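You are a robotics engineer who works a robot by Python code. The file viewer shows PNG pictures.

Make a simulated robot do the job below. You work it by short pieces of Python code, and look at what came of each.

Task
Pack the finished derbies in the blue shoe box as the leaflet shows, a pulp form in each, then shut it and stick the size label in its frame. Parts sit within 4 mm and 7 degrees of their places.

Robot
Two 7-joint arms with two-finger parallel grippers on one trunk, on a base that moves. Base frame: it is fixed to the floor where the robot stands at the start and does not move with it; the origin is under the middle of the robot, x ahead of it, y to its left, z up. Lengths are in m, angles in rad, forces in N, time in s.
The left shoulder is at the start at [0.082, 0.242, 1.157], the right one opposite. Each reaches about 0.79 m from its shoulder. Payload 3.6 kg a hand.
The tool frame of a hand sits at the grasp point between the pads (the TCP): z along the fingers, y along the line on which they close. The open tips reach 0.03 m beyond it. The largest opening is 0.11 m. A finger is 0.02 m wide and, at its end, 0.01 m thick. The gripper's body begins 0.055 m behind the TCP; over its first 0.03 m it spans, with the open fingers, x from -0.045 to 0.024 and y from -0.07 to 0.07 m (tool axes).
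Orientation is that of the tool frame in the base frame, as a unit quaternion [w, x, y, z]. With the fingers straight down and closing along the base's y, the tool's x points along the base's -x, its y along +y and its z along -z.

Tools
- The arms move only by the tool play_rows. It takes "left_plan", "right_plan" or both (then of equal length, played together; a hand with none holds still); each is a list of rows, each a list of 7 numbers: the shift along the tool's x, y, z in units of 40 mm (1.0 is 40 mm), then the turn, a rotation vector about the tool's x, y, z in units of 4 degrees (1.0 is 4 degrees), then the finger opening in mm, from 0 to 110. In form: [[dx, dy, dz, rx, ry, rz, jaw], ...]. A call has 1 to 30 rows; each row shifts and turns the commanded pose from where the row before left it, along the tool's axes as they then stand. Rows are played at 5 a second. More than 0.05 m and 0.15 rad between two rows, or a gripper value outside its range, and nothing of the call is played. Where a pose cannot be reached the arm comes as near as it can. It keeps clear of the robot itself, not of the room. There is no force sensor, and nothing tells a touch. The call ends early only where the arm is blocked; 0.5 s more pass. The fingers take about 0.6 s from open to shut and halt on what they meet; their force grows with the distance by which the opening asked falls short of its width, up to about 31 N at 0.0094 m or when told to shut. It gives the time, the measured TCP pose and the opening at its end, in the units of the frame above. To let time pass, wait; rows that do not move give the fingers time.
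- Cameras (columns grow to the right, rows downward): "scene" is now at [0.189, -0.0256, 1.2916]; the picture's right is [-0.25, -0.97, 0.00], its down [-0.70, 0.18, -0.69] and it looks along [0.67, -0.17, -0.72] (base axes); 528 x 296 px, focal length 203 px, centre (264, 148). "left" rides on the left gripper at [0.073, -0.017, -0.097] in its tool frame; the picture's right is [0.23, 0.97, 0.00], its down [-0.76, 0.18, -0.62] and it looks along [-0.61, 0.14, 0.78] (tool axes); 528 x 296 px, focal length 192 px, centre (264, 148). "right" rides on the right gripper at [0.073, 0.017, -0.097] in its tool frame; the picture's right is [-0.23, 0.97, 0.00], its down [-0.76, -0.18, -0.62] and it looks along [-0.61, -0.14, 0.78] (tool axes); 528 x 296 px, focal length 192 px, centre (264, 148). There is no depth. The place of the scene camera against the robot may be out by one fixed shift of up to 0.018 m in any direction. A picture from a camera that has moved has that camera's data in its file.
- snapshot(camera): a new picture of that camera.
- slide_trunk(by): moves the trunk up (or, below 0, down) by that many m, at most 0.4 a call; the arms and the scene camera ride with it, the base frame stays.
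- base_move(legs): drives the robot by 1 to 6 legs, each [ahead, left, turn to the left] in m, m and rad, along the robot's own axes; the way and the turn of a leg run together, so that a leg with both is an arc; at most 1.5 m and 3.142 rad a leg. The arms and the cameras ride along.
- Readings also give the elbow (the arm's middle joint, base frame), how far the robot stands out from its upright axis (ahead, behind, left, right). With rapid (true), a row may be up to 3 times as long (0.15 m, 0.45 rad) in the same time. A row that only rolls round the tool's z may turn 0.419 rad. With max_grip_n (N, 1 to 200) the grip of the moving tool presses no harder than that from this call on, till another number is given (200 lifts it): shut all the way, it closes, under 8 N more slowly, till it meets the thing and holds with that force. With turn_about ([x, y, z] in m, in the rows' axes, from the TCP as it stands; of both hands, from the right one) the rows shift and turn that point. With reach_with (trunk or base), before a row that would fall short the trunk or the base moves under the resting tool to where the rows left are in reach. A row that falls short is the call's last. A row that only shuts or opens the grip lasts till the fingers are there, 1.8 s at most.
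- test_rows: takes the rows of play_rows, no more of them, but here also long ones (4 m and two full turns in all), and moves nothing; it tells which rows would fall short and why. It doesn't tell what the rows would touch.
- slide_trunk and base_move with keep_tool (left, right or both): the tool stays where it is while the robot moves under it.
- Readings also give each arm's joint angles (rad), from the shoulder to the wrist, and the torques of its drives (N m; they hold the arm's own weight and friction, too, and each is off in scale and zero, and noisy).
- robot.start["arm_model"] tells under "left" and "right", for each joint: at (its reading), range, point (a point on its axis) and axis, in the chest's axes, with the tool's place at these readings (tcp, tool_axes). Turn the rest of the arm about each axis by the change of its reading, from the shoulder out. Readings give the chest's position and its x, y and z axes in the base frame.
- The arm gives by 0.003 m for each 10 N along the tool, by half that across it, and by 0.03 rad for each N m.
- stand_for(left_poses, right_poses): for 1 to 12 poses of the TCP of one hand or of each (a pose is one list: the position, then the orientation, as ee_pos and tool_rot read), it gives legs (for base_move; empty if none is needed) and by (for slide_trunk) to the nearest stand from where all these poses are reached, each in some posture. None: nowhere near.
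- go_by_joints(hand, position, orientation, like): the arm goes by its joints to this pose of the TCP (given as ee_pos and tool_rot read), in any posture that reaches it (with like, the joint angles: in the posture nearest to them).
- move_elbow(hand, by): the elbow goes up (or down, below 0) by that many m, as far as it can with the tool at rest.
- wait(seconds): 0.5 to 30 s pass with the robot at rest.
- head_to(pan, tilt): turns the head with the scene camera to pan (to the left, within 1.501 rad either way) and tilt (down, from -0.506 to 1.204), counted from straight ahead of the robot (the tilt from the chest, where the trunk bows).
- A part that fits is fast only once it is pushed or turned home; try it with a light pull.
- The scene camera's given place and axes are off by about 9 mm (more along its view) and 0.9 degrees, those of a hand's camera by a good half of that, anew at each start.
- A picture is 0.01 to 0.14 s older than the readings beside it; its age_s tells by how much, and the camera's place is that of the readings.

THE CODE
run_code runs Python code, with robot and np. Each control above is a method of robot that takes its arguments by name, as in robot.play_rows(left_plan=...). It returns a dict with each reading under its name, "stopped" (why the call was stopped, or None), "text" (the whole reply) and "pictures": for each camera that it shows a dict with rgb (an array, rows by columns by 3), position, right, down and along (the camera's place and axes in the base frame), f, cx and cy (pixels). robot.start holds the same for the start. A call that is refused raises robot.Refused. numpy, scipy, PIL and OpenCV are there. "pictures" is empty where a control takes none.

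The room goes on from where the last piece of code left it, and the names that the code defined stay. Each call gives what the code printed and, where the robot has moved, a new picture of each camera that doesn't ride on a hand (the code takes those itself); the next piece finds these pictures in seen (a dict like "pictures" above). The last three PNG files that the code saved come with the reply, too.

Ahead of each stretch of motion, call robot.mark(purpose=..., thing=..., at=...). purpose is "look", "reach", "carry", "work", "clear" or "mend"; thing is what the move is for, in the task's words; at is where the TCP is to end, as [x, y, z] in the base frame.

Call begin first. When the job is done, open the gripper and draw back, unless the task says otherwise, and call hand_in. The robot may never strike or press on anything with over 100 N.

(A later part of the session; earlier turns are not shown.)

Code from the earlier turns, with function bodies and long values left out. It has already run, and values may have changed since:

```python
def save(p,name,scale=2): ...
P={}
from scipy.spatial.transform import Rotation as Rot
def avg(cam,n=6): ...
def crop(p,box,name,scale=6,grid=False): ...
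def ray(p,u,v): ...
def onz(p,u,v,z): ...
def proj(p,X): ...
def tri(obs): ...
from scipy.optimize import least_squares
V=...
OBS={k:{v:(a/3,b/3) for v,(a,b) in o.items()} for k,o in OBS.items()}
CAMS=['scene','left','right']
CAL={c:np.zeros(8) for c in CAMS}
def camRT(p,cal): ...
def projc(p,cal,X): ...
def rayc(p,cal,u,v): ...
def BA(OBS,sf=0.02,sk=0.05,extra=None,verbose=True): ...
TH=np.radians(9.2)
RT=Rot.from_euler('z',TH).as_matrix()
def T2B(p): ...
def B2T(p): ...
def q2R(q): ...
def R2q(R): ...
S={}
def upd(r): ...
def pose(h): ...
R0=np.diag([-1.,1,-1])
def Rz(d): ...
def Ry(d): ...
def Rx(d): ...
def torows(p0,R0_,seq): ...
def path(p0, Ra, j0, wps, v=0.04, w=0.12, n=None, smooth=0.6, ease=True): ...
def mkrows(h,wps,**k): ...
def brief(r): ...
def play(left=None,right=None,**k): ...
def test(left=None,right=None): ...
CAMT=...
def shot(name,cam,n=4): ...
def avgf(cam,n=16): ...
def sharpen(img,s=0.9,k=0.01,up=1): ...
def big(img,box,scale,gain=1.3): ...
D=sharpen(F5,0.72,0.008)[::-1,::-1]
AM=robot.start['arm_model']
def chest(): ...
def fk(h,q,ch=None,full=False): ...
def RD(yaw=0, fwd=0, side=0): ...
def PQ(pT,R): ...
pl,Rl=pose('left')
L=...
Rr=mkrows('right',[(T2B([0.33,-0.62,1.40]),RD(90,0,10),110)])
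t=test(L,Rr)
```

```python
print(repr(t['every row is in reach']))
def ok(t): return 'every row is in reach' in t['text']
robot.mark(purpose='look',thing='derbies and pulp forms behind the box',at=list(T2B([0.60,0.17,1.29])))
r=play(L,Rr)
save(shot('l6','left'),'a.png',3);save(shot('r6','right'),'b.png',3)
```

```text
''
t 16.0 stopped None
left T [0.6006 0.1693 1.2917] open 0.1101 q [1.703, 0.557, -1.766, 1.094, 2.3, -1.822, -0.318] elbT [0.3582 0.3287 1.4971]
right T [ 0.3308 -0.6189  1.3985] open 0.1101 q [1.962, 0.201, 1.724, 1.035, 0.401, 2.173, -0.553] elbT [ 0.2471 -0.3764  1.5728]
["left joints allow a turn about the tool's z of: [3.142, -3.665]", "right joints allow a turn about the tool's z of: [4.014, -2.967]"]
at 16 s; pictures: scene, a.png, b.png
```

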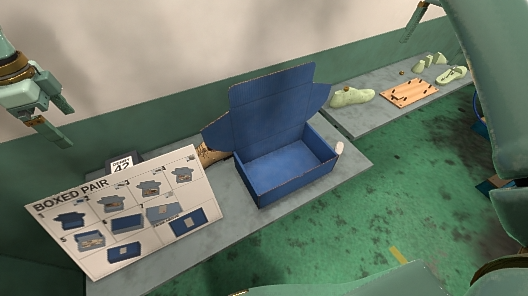

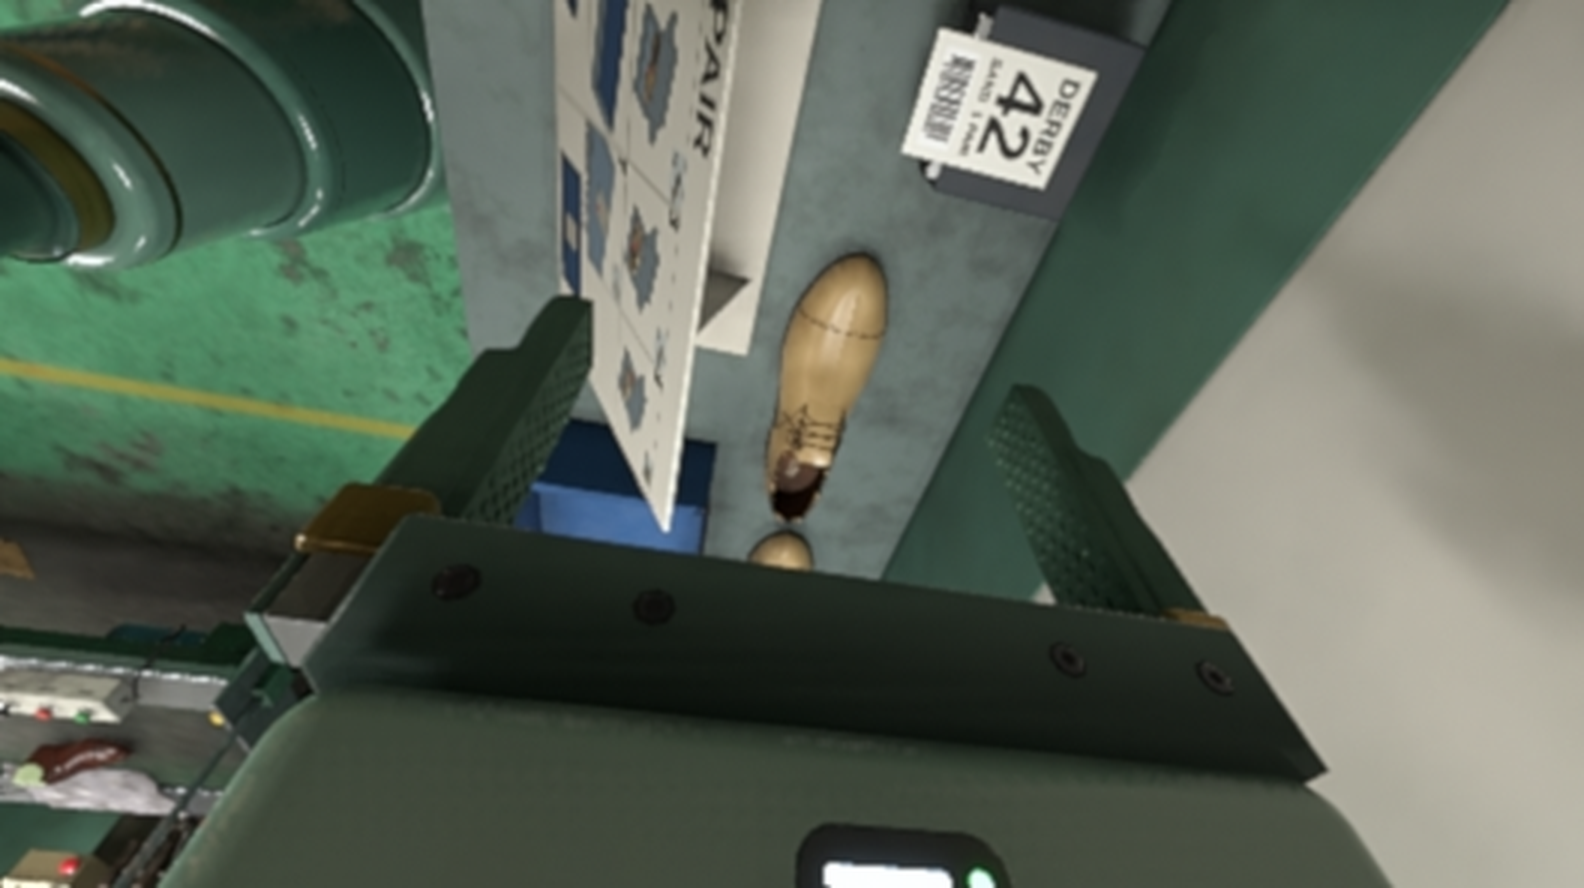

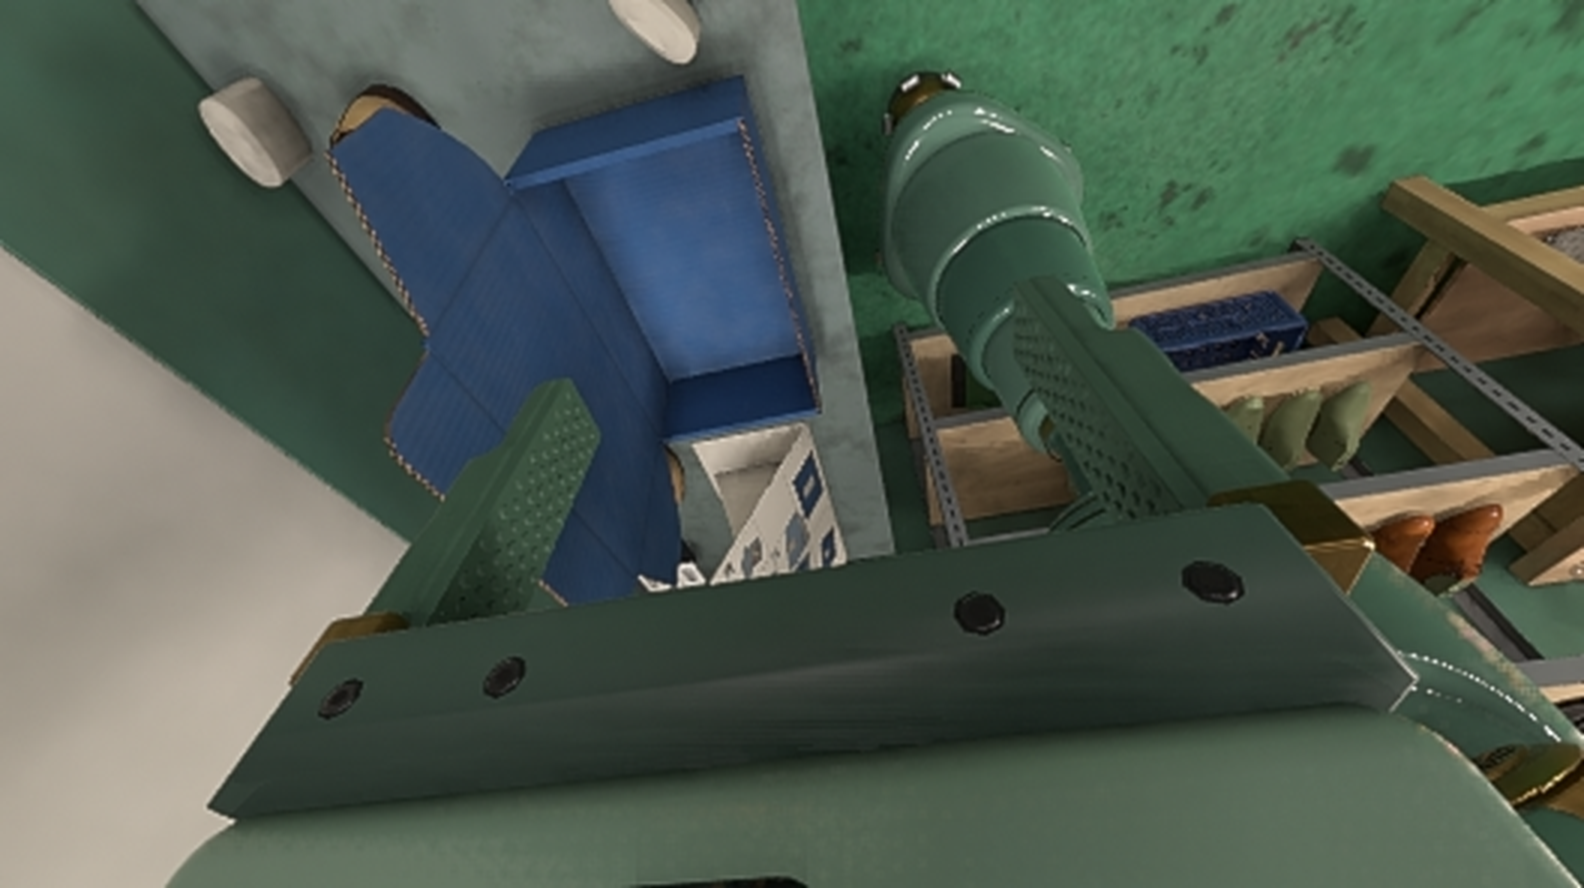

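```python
def rayv(v,u,w): return rayc(V[v][1],CAL[V[v][0]],u,w)
def onzT(v,u,w,z):
    o,d=rayv(v,u,w);return B2T(o+d*(z-o[2])/d[2])
def onplaneT(v,u,w,ax,val):
    o,d=rayv(v,u,w);o=B2T(o);d=B2T(d);return o+d*(val-o[ax])/d[ax]
def projT(v,X): return projc(V[v][1],CAL[V[v][0]],np.asarray(X,float)@RT.T)
def triT(obs,sc=1):
    A=np.zeros((3,3));b=np.zeros(3)
    for v,u,w in obs:
        o,d=rayv(v,u/sc,w/sc);M=np.eye(3)-np.outer(d,d);A+=M;b+=M@o
    Xp=B2T(np.linalg.solve(A,b))
    return Xp,[tuple(np.round(projT(v,Xp)-[u/sc,w/sc],1)) for v,u,w in obs]
def axisdist(v,u,w):
    o,d=rayv(v,u/3,w/3);t=-(o[:2]@d[:2])/(d[:2]@d[:2]);p=o+t*d;return np.linalg.norm(p[:2]),p[2]
for uv in[(880,255),(888,200),(930,290),(945,340),(985,385),(1020,430),(1080,180),(1100,270)]: print('r6',uv,axisdist('r6',*uv))
for uv in[(400,215),(270,235),(120,268),(30,262),(0,256)]: print('l6',uv,axisdist('l6',*uv))
print('table back',onzT('l6',1170/3,0,0.847),onzT('l6',882/3,580/3,0.847),onzT('r6',140/3,0,0.847),onzT('r6',380/3,275/3,0.847))
print('table front',onzT('l6',420/3,0,0.847),onzT('l6',472/3,358/3,0.847),onzT('r6',797/3,0,0.847),onzT('r6',893/3,552/3,0.847))
for a,b in[((940,30),(1010,345)),((903,152),(950,341)),((1097,72),(990,419)),((1044,189),(932,416))]:
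    print('label',triT([('l6',*a),('l2',*b)],3))
crop(P['l6'],(235,75,315,195),'a.png',10,True)
crop(P['l6'],(290,0,390,80),'b.png',12,True)
crop(P['r6'],(55,0,255,80),'c.png',7,True)
```

```text
r6 (880, 255) (np.float64(0.21894281360214382), np.float64(0.2648209854896104))
r6 (888, 200) (np.float64(0.16262625707218709), np.float64(0.0031138829994179495))
r6 (930, 290) (np.float64(0.1394183722250712), np.float64(0.43440212070526063))
r6 (945, 340) (np.float64(0.1443855352833975), np.float64(0.6034275244313926))
r6 (985, 385) (np.float64(0.1066916279216127), np.float64(0.7465087080357157))
r6 (1020, 430) (np.float64(0.08262444554945754), np.float64(0.8643324944774221))
r6 (1080, 180) (np.float64(0.19827501741556472), np.float64(0.4115703512173079))
r6 (1100, 270) (np.float64(0.13746111673353978), np.float64(0.6333214201679905))
l6 (400, 215) (np.float64(0.14545969803839756), np.float64(0.5438533552089228))
l6 (270, 235) (np.float64(0.10177880773455375), np.float64(0.7402521448036056))
l6 (120, 268) (np.float64(0.07724089410953325), np.float64(0.8936212167903753))
l6 (30, 262) (np.float64(0.051511347000931705), np.float64(0.9420405789492288))
l6 (0, 256) (np.float64(0.04176502246445201), np.float64(0.953856799174795))
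table back [0.8569 0.3067 0.847 ] [ 0.8583 -0.3886  0.847 ] [ 0.8573 -0.7151  0.847 ] [ 0.8535 -0.4416  0.847 ]
table front [0.3101 0.1859 0.847 ] [ 0.3108 -0.1269  0.847 ] [ 0.3085 -0.589   0.847 ] [0.3086 0.3659 0.847 ]
label (array([0.6822, 0.2545, 0.9013]), [(np.float64(-0.9), np.float64(-1.4)), (np.float64(-0.6), np.float64(0.6))])
label (array([0.6836, 0.1756, 0.8975]), [(np.float64(-0.9), np.float64(-1.1)), (np.float64(-0.5), np.float64(0.7))])
label (array([0.7934, 0.2554, 0.9161]), [(np.float64(-1.1), np.float64(-1.3)), (np.float64(-0.5), np.float64(0.7))])
label (array([0.7992, 0.1755, 0.9071]), [(np.float64(-0.8), np.float64(-0.8)), (np.float64(-0.3), np.float64(0.6))])
at 16 s; pictures: a.png, b.png, c.png
```

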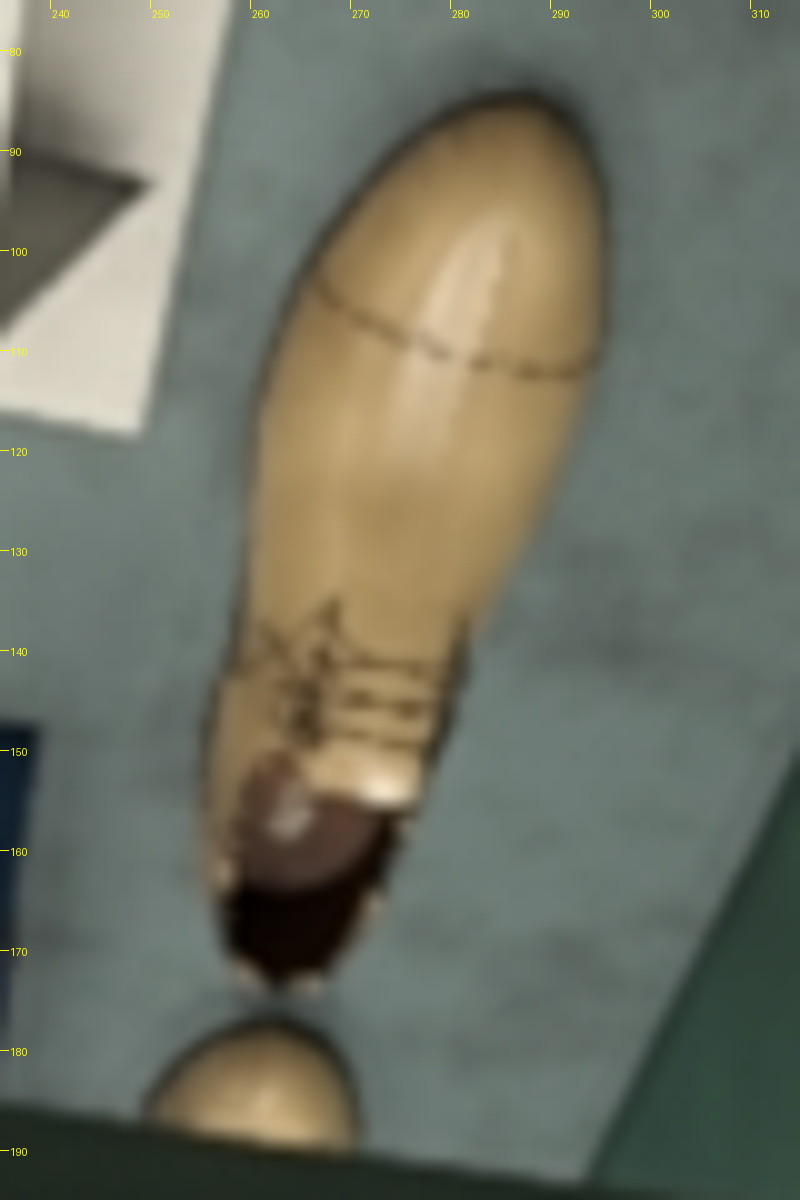

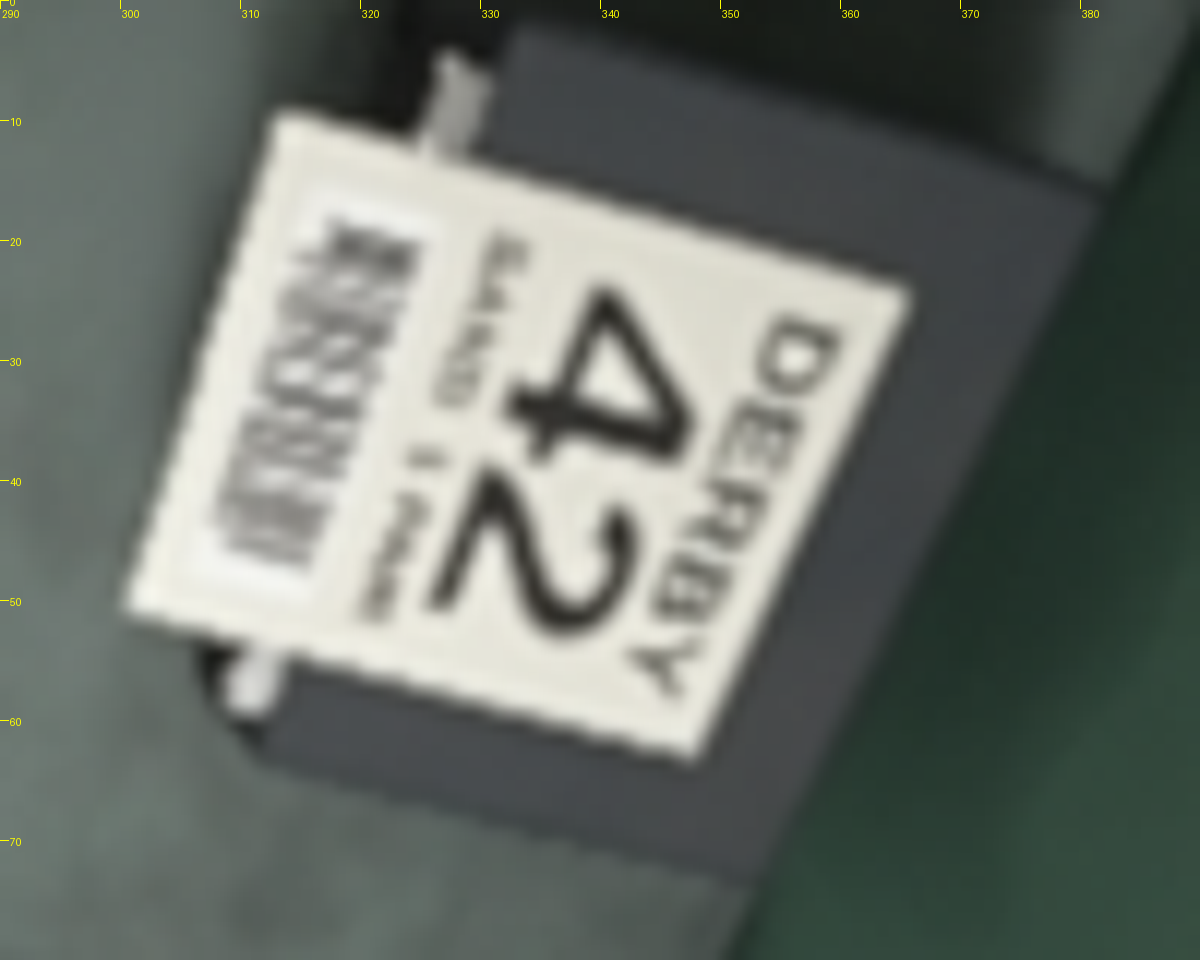

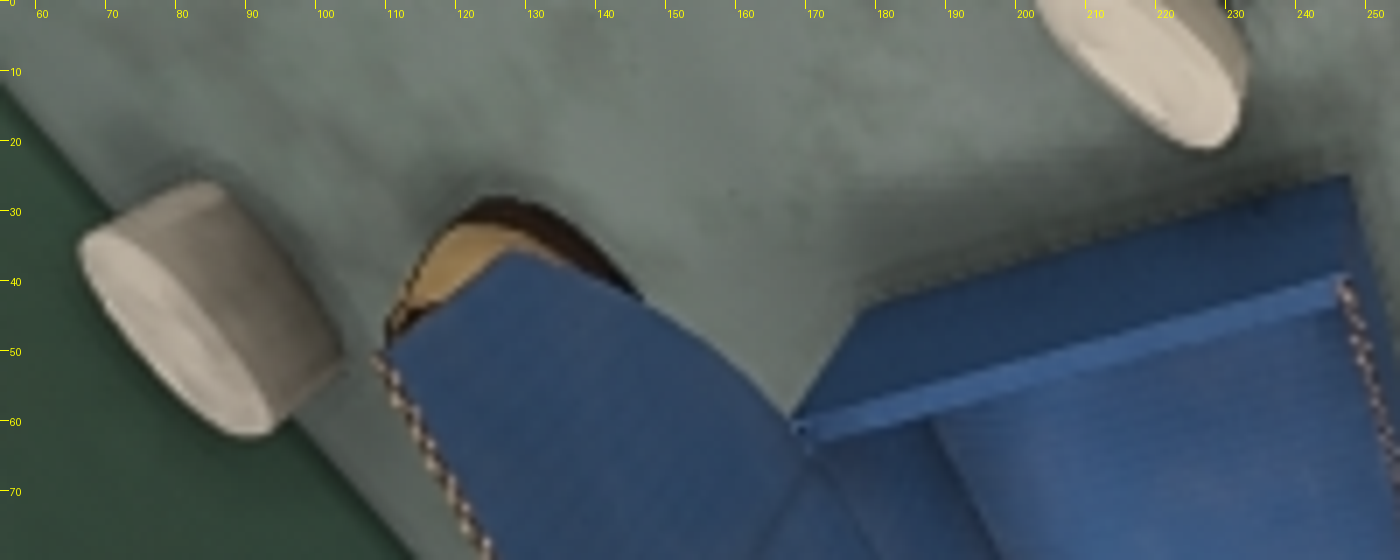

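```python
def leg_to(xT,yT,hdeg):
    x,y,h=S['robot x, y, heading'];tgt=T2B([xT,yT,0]);dh=TH+np.radians(hdeg)-h
    d=Rot.from_euler('z',-(h+dh/2)).apply(tgt-[x,y,0])/np.sinc(dh/2/np.pi)
    return [float(d[0]),float(d[1]),float(dh)]
lg=leg_to(0.155,-0.31,0);print(lg)
robot.mark(purpose='reach',thing='left derby',at=list(T2B([0.72,-0.05,1.29])))
r=upd(robot.base_move(legs=[lg]));brief(r);print(r['robot x, y, heading'],B2T([*r['robot x, y, heading'][:2],0]))
save(shot('l7','left'),'a.png',3);save(shot('r7','right'),'b.png',3);save(shot('s7','scene'),'c.png',3)
```

```text
[0.18002828540299243, -0.29933174050350203, 0.15757029118347832]
t 19.3 stopped None
left T [ 0.7191 -0.0516  1.2895] open 0.1101 q [1.703, 0.557, -1.766, 1.094, 2.3, -1.822, -0.318] elbT [0.4562 0.0678 1.494 ]
right T [ 0.574  -0.8732  1.3986] open 0.1101 q [1.962, 0.201, 1.724, 1.035, 0.403, 2.171, -0.553] elbT [ 0.4539 -0.6478  1.575 ]
[0.1988, -0.2816, 0.155] [ 0.1512 -0.3098  0.    ]
at 19 s; pictures: scene, a.png, b.png, c.png
```

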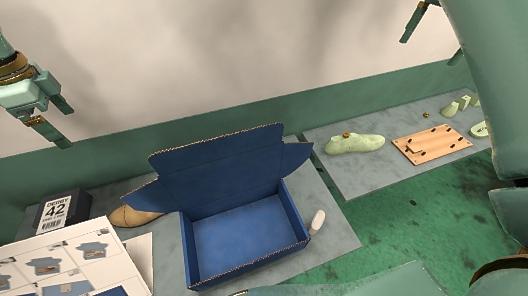

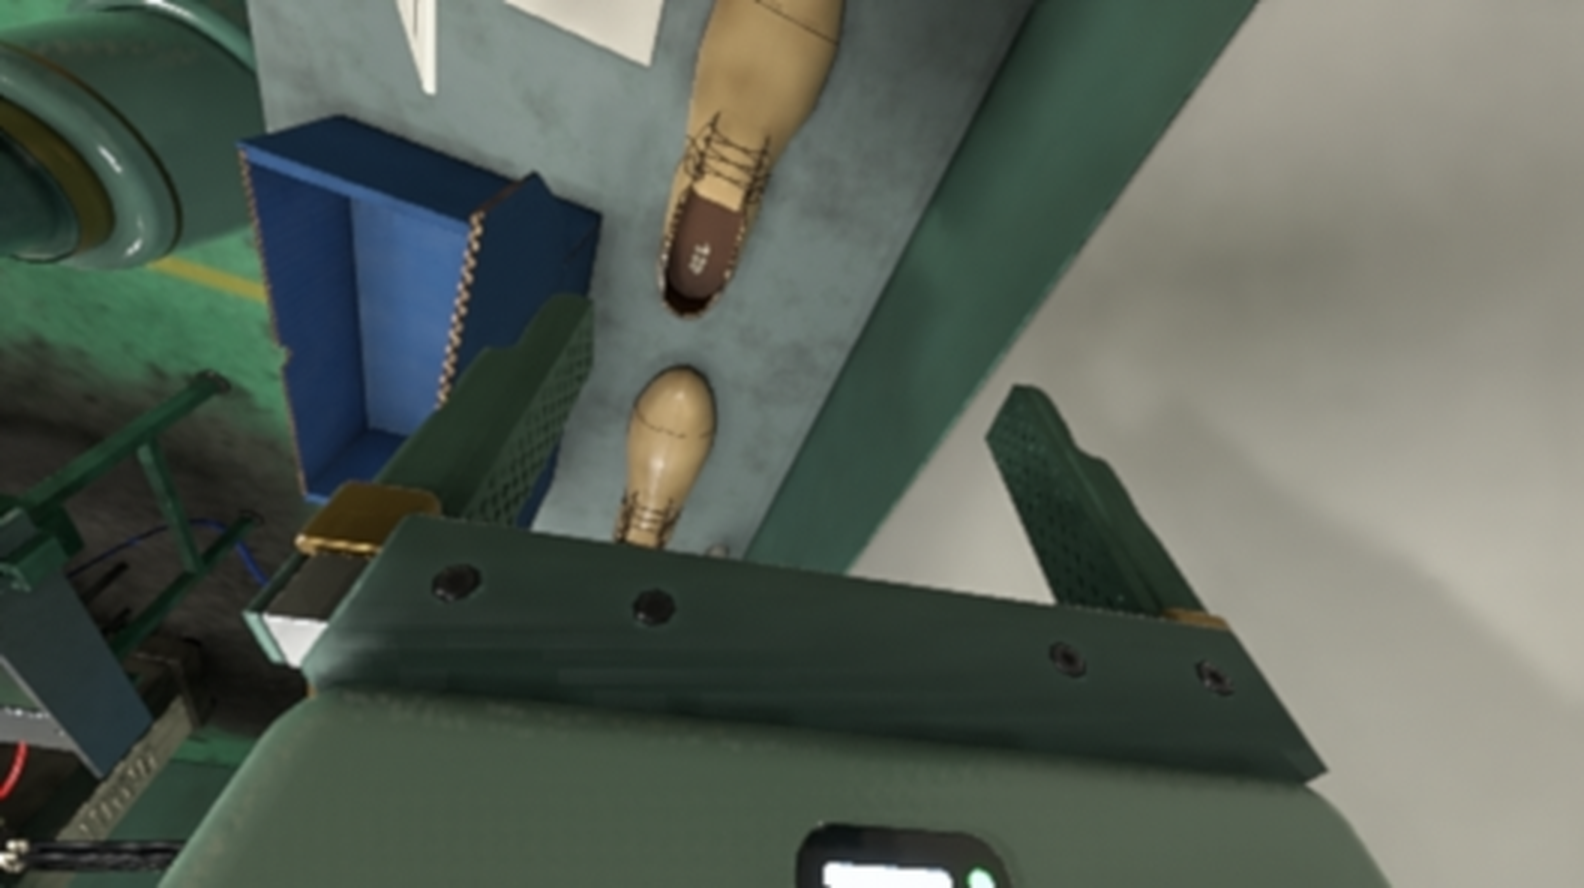

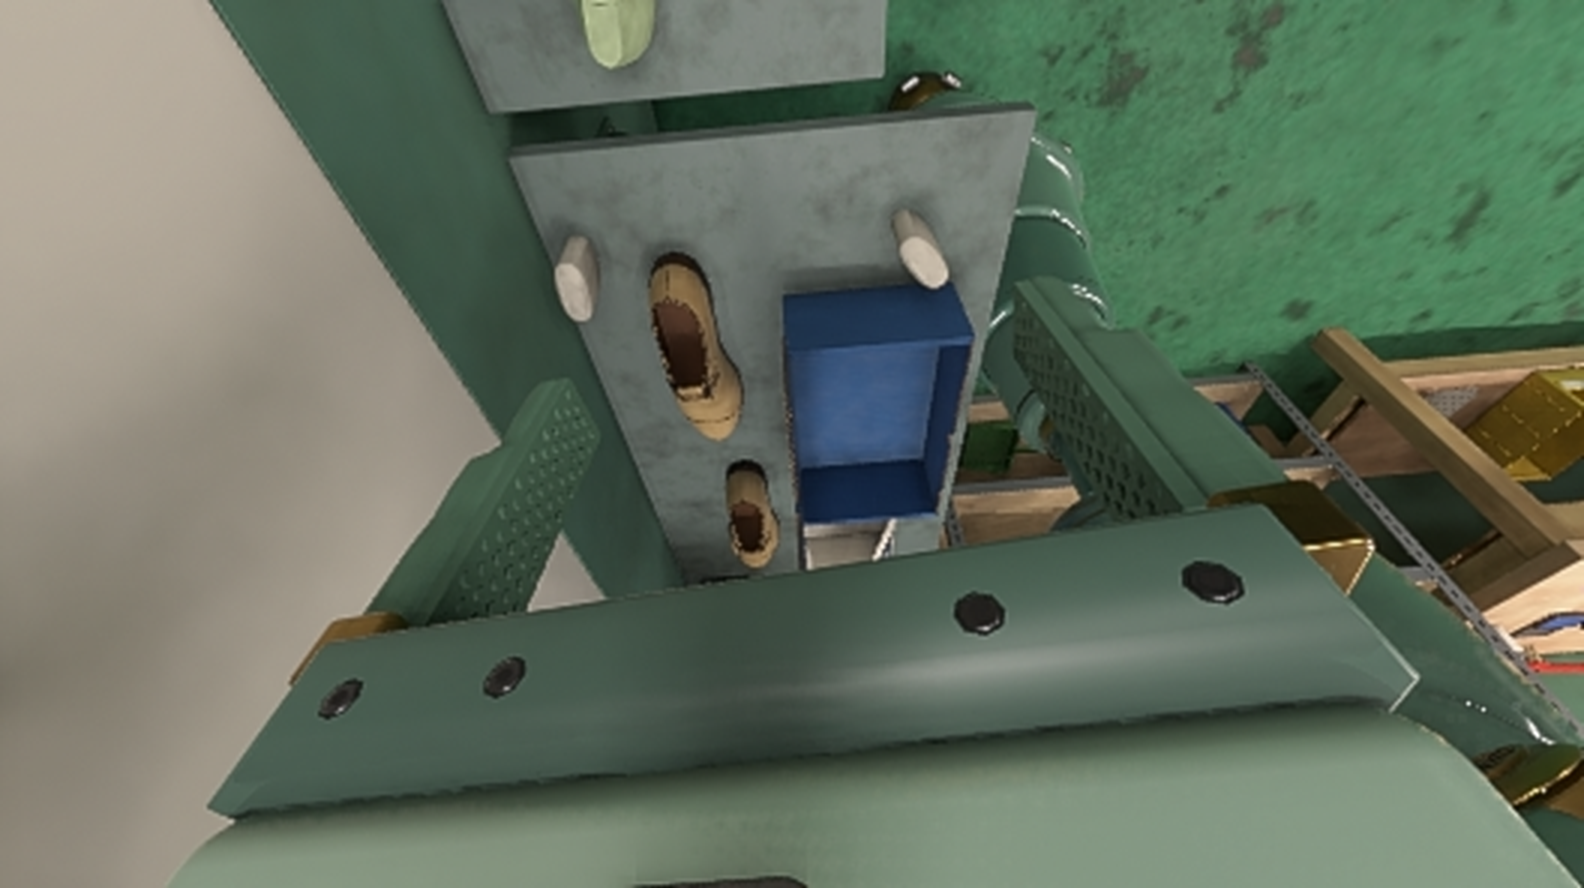

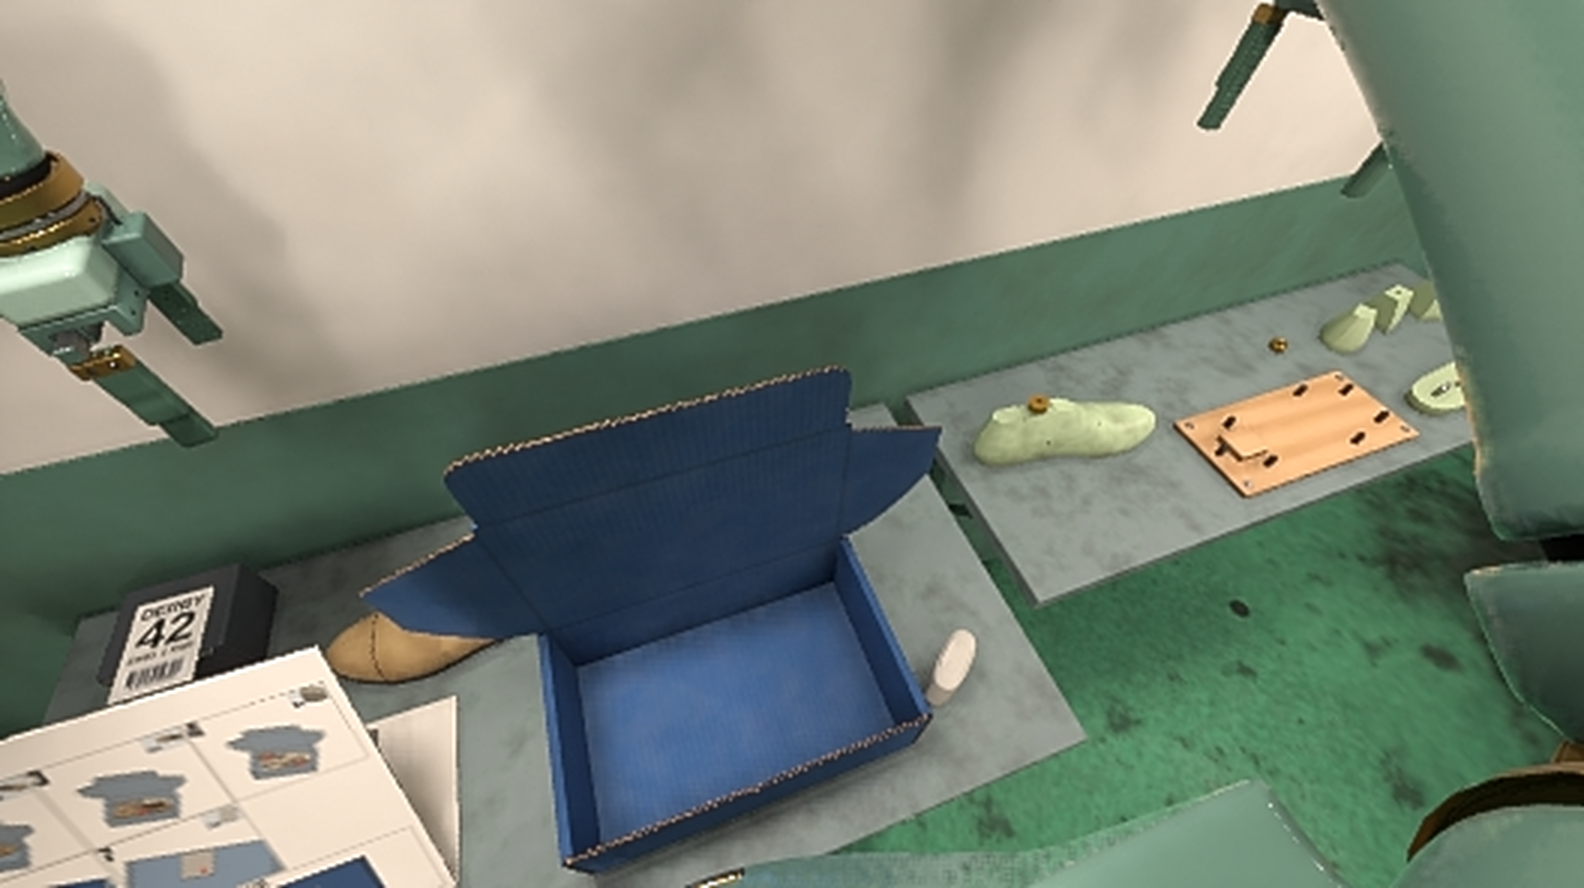

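```python
robot.mark(purpose='reach',thing='left derby',at=list(T2B([0.72,-0.05,1.09])))
r=upd(robot.slide_trunk(by=-0.20));brief(r);print(r['chest position'],r['chest axes'],r['trunk travel left (down, up)'])
save(shot('l8','left',8),'a.png',3);save(shot('r8','right',8),'b.png',3);save(shot('s8','scene',8),'c.png',3)
```

```text
t 22.3 stopped None
left T [ 0.7168 -0.0513  1.0915] open 0.1101 q [1.607, 0.651, -1.443, 1.281, 2.19, -2.033, -0.108] elbT [0.4692 0.0929 1.2577]
right T [ 0.5741 -0.8741  1.2002] open 0.1101 q [1.991, 0.157, 1.618, 1.18, 0.435, 2.232, -0.721] elbT [ 0.4886 -0.6329  1.3653]
[0.2292, -0.279, 1.2688] [[0.9843, 0.1554, -0.0836], [-0.1559, 0.9878, 0.0001], [0.0826, 0.0129, 0.9965]] [-0.38, 0.383]
at 22 s; pictures: scene, a.png, b.png, c.png
```

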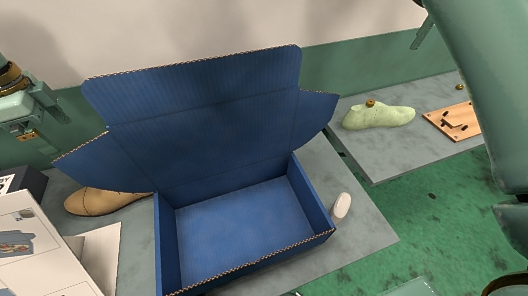

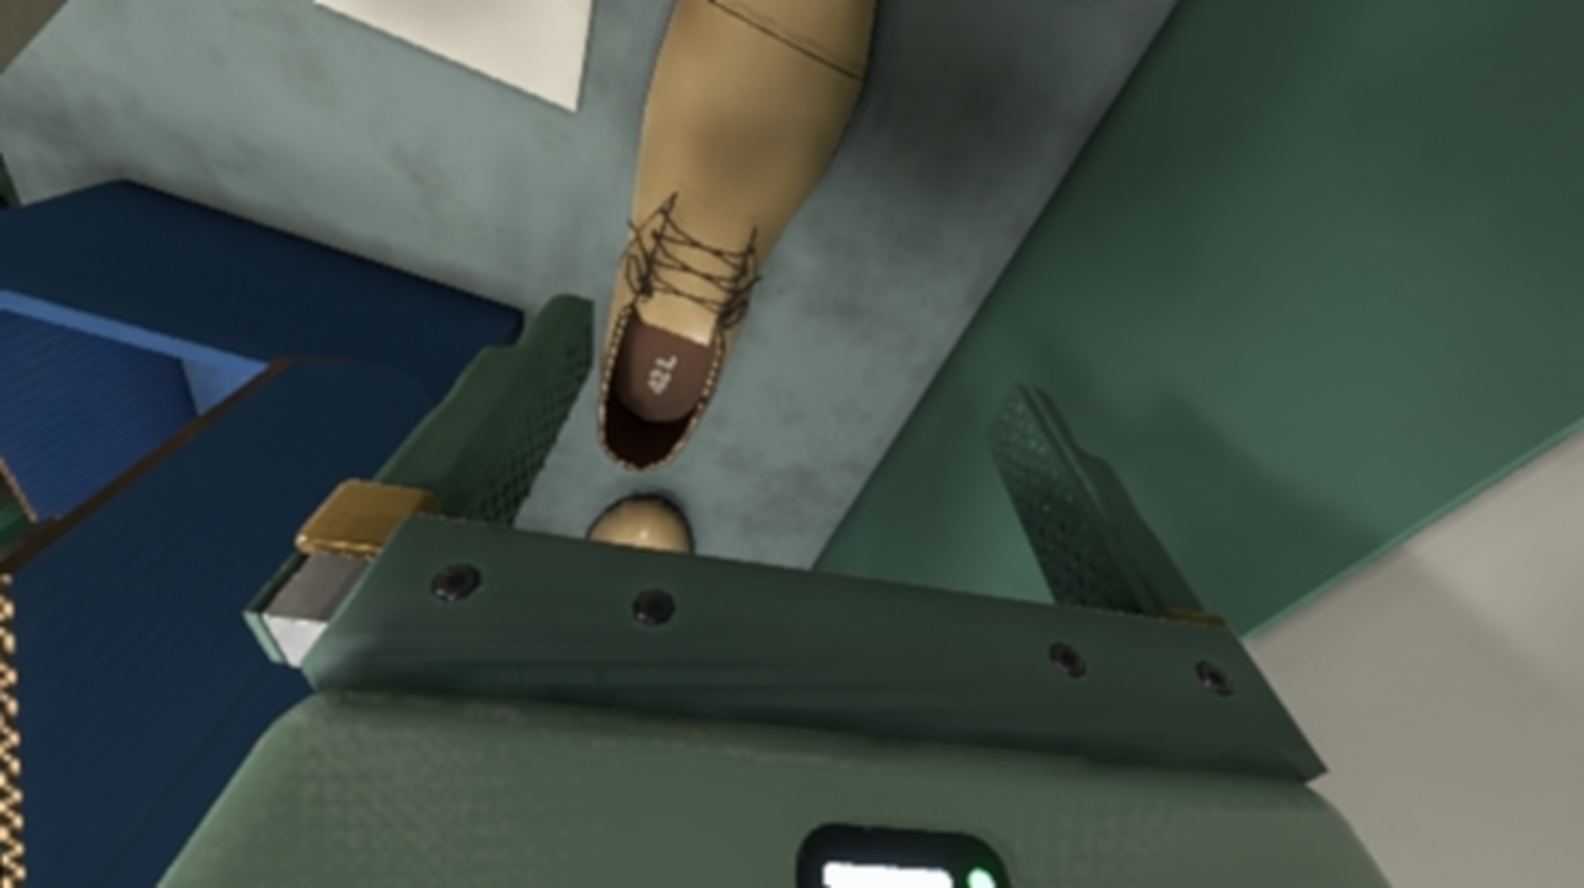

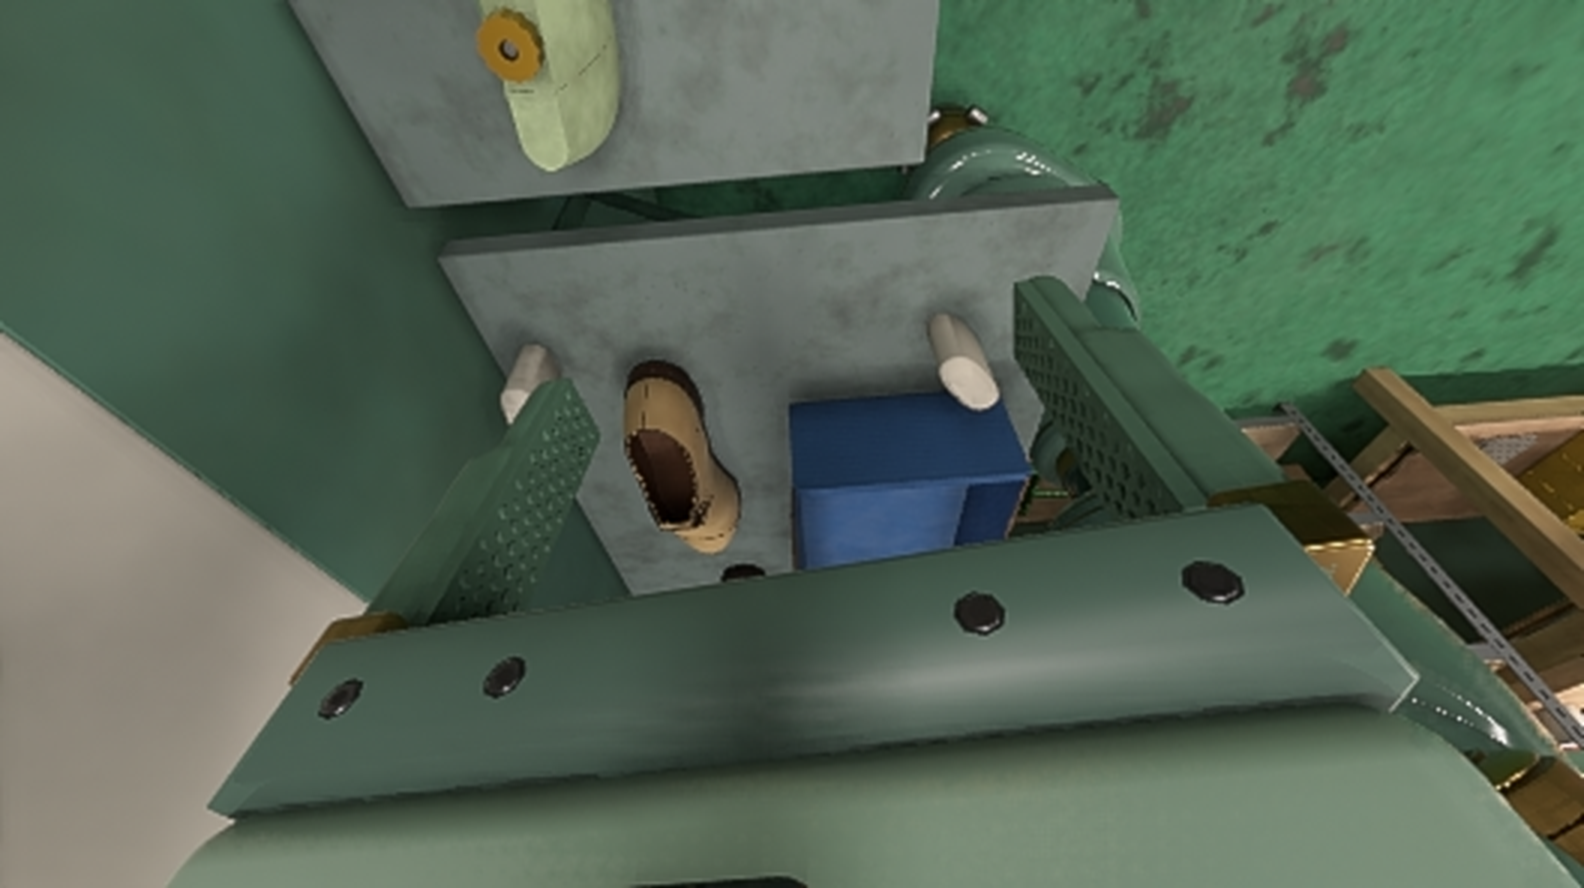

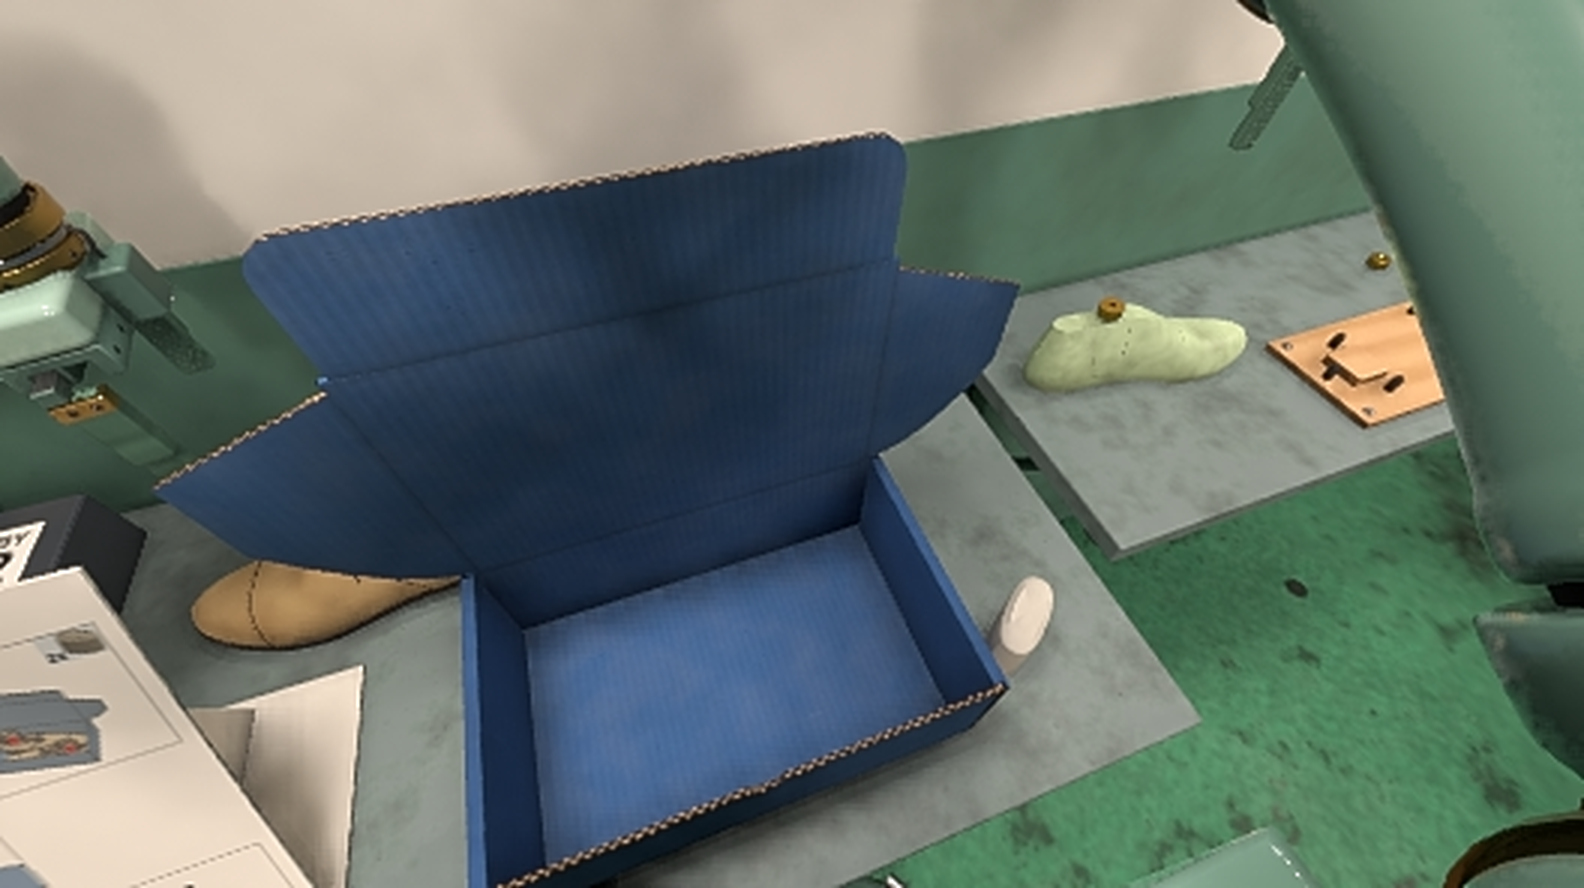

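```python
NEW={
'bFLb':dict(l7=(339,114),l8=(126,178),r6=None,l6=(572,419)),
'bFLt':dict(l7=(238,145),s7=(564,868),r6=(822,412),r7=(937,516)),
'bFRt':dict(s7=(933,714),s8=(1008,684),r6=(742,119),r7=(974,338),r8=(1032,471)),
'bFRb':dict(r6=(744,75),s7=(921,741),s8=(975,725)),
'bBRb':dict(r6=(534,133),r7=(783,296),r8=(790,404)),
'bBLb':dict(l6=(717,443),l7=(602,213),l8=(523,313)),
'bBRi':dict(s7=(835,582),s8=(861,524)),
'bBLi':dict(s7=(577,666),s8=(524,628),r6=(668,381),r7=(798,470)),
'bFLi':dict(l7=(351,197),r6=(803,357),r7=(924,461)),
'bFRi':dict(l7=(369,428)),
'tFR':dict(s7=(1086,738),s8=(1201,720),r7=(1035,111),r8=(1118,198)),
'tBR':dict(r7=(510,157),r8=(438,260),s7=(886,405)),
't2FL':dict(s7=(1036,603),s8=(1118,552),r7=(884,77),r8=(924,162)),
'lfoot':dict(l6=(747,355),l7=(650,66),l8=(576,111),s7=(457,696),s8=(363,665),r2=(1327,280)),
'lfTR':dict(l6=(667,531),l7=(432,93),s7=(319,646),s8=(81,566)),
'wLt':dict(s7=(360,595),s8=(155,489),l7=(478,213)),
'wRt':dict(s7=(941,427),s8=(1019,284),r6=(327,152)),
'wRr':dict(s7=(849,426),s8=(899,268),r6=(428,340)),
'wLr':dict(s7=(474,536),s8=(325,395)),
'bBLt':dict(s7=(537,636),s8=(462,577)),
'bBRt':dict(s7=(846,537),s8=(877,456),r6=(505,181)),
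'spot':dict(s7=(1239,608),s8=(1296,588)),
'lab1':dict(l6=(940,30),l2=(1010,345)),
'lab2':dict(l6=(903,152),l2=(950,341)),
'lab3':dict(l6=(1097,72),l2=(990,419),s7=(137,606)),
'lab4':dict(l6=(1044,189),l2=(932,416),s7=(214,586),s8=(45,521),s3=(392,464)),
}
for k,o in NEW.items():
    for v,uv in o.items():
        if uv: OBS.setdefault(k,{})[v]=(uv[0]/3,uv[1]/3)
OBS={k:o for k,o in OBS.items() if len(o)>1}
DV={}
def BA2(OBS,sp=0.0012,sr=0.003,fing=None):
    names=list(OBS);vs=[v for v in V if any(v in OBS[n] for n in names)]
    X0=[tri([(V[v][1],*uv) for v,uv in OBS[n].items()])[0] for n in names]
    x0=np.concatenate([CAL[c] for c in CAMS]+[np.zeros(6*len(vs))]+X0);o=24+6*len(vs)
    IDX={v:[i for i,n in enumerate(names) if v in OBS[n]] for v in vs}
    UV={v:np.array([OBS[names[i]][v] for i in IDX[v]]) for v in vs}
    def res(x,full=False):
        cal={c:x[8*i:8*i+8] for i,c in enumerate(CAMS)};X=x[o:].reshape(-1,3);out=[];lab=[]
        for k,v in enumerate(vs):
            c,p=V[v];d=x[24+6*k:30+6*k]
            e=projc(p,cal[c]+np.r_[d,0,0],X[IDX[v]])-UV[v]
            out.append(e.ravel()/0.45);out.append(d/np.array([sr]*3+[sp]*3))
            if full: lab+=[(names[i],v,e[j]) for j,i in enumerate(IDX[v])]
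        if full: return lab
        for c in CAMS:
            s=1 if c=='scene' else 0.6
            out.append(cal[c]/np.array([0.012*s]*3+[0.009*s]*3+[0.003,0.002]))
        if fing: out.append(fing(cal))
        return np.concatenate(out)
    s=least_squares(res,x0,loss='soft_l1',x_scale=0.01,max_nfev=40);x=s.x;lab=res(x,True)
    cal={c:x[8*i:8*i+8] for i,c in enumerate(CAMS)};X=dict(zip(names,x[o:].reshape(-1,3)))
    dv={v:np.r_[x[24+6*k:30+6*k],0,0] for k,v in enumerate(vs)}
    print('rms',np.sqrt(np.mean([e@e for _,_,e in lab])),'cost',s.cost)
    for c in CAMS: print(c,cal[c])
    print([(n,v,np.round(e,1)) for n,v,e in lab if np.hypot(*e)>1.2])
    return cal,X,dv
cal,X,dv=BA2(OBS)
for k in X: print(k,B2T(X[k]))
for v in dv: print(v,dv[v][:6])
def toolproj(h,Xt,cal):
    pc,Rc=CAMT[h];p=dict(position=pc,right=Rc[:,0],down=Rc[:,1],along=Rc[:,2],f=191.8,cx=264,cy=148);return projc(p,cal,Xt)
for h in('left','right'):
    print(h,3*toolproj(h,np.array([[x,y,0.03] for y in(-0.055,0.055) for x in(0.01,-0.01)]),cal[h]))
crop(P['l8'],(185,50,275,170),'a.png',10,True)
crop(P['r8'],(195,110,260,195),'b.png',13,True)
crop(P['l7'],(205,25,275,115),'c.png',12,True)
```

```text
rms 1.1684339357572373 cost 132.53685374823672
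scene [ 0.0052  0.0037 -0.0075  0.007  -0.0083  0.0031 -0.0039 -0.    ]
left [-0.0009 -0.0039  0.0074 -0.0022 -0.0043 -0.0105  0.0008  0.0006]
right [ 0.0019  0.0011  0.0001 -0.0007 -0.0019  0.0013  0.0012 -0.0014]
[('bFLt', 's0', array([1.7, 0.1])), ('t2FL', 'l2', array([-1.6,  0.1])), ('bFLb', 'r2', array([-1.6, -0.2])), ('bFRb', 's3', array([ 0.7, -1.2])), ('bFLb', 'l6', array([-12.8,  -1.7])), ('bFLi', 'r6', array([-3.5, -2.2])), ('bFLi', 'r7', array([-2.5,  0.2])), ('bFRb', 's7', array([-1.9,  0.6]))]
lfBR [ 0.4061 -0.0619  0.8504]
lfTR [ 0.5569 -0.0636  1.1122]
lfTL [0.5584 0.3566 1.1147]
lfBL [0.4068 0.3557 0.857 ]
bFLb [ 0.3685 -0.1914  0.8516]
bFLt [ 0.3683 -0.1906  0.9635]
bFRt [ 0.3687 -0.5437  0.9636]
bFRb [ 0.3668 -0.5451  0.8572]
tFR [ 0.3071 -0.7353  0.8453]
tFL [0.3085 0.3812 0.8481]
bBRi [ 0.5799 -0.5379  0.8518]
bBLi [ 0.5819 -0.2013  0.8551]
wLt [ 0.5832 -0.1004  1.1275]
wRt [ 0.582  -0.6357  1.1275]
wRr [ 0.5802 -0.5321  1.168 ]
wLr [ 0.5812 -0.2032  1.166 ]
thim [ 0.6934 -0.8925  0.9539]
spot [ 0.4866 -1.7476  0.0246]
wall [0.8521 0.8854 1.1057]
t2FL [ 0.4651 -0.7759  0.8412]
bBLt [ 0.5803 -0.1913  0.9669]
bBRt [ 0.581  -0.5454  0.9641]
bBRb [ 0.5825 -0.5462  0.8531]
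bBLb [ 0.5822 -0.1924  0.8488]
bFLi [ 0.3916 -0.2395  0.8897]
tBR [ 0.8474 -0.739   0.8528]
lfoot [ 0.5974 -0.0633  0.8506]
lab1 [0.6797 0.25   0.9172]
lab2 [0.6814 0.1727 0.9115]
lab3 [0.7926 0.2508 0.9251]
lab4 [0.7932 0.1731 0.9246]
s0 [-0.0009 -0.001   0.     -0.0002 -0.0001  0.0007]
l0 [-0.0012  0.0018  0.0017  0.0006 -0.0001  0.0004]
r0 [-0.0018  0.     -0.0015 -0.0001  0.0015 -0.0001]
s1 [ 0.0016  0.0022 -0.0009  0.0004 -0.0003  0.0001]
s2 [ 0.0003  0.0023 -0.0004  0.0003  0.0001 -0.    ]
l2 [ 0.0007 -0.0004  0.0026  0.0003  0.0003 -0.0006]
r2 [ 0.     -0.0001 -0.0017 -0.     -0.0003  0.0002]
s3 [-0.0007 -0.0006 -0.0006 -0.0003  0.0002 -0.0008]
l6 [ 0.0013 -0.002   0.0006 -0.0001 -0.0004 -0.0003]
r6 [ 0.0017 -0.0003  0.0025  0.0003 -0.0012  0.0006]
l7 [-0.0014  0.0003 -0.0007 -0.0013 -0.      0.0006]
r7 [ 0.0013 -0.0002 -0.001  -0.0001 -0.0001 -0.0002]
s7 [ 0.0001 -0.001   0.001   0.0002  0.0002  0.0002]
l8 [ 0.0003 -0.0004 -0.0039  0.      0.0001 -0.0003]
r8 [-0.0008  0.0008  0.0024 -0.0001  0.0002 -0.0004]
s8 [ 0.0001 -0.0009  0.0004 -0.0003 -0.0002 -0.0001]
left [[ 595.6875  308.3666]
 [ 594.6783  375.65  ]
 [1005.6929  390.7447]
 [ 975.4087  446.1199]]
right [[ 574.4025  380.4638]
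 [ 607.6456  440.6649]
 [1019.6413  285.6578]
 [1018.7718  360.3715]]
at 22 s; pictures: a.png, b.png, c.png
```

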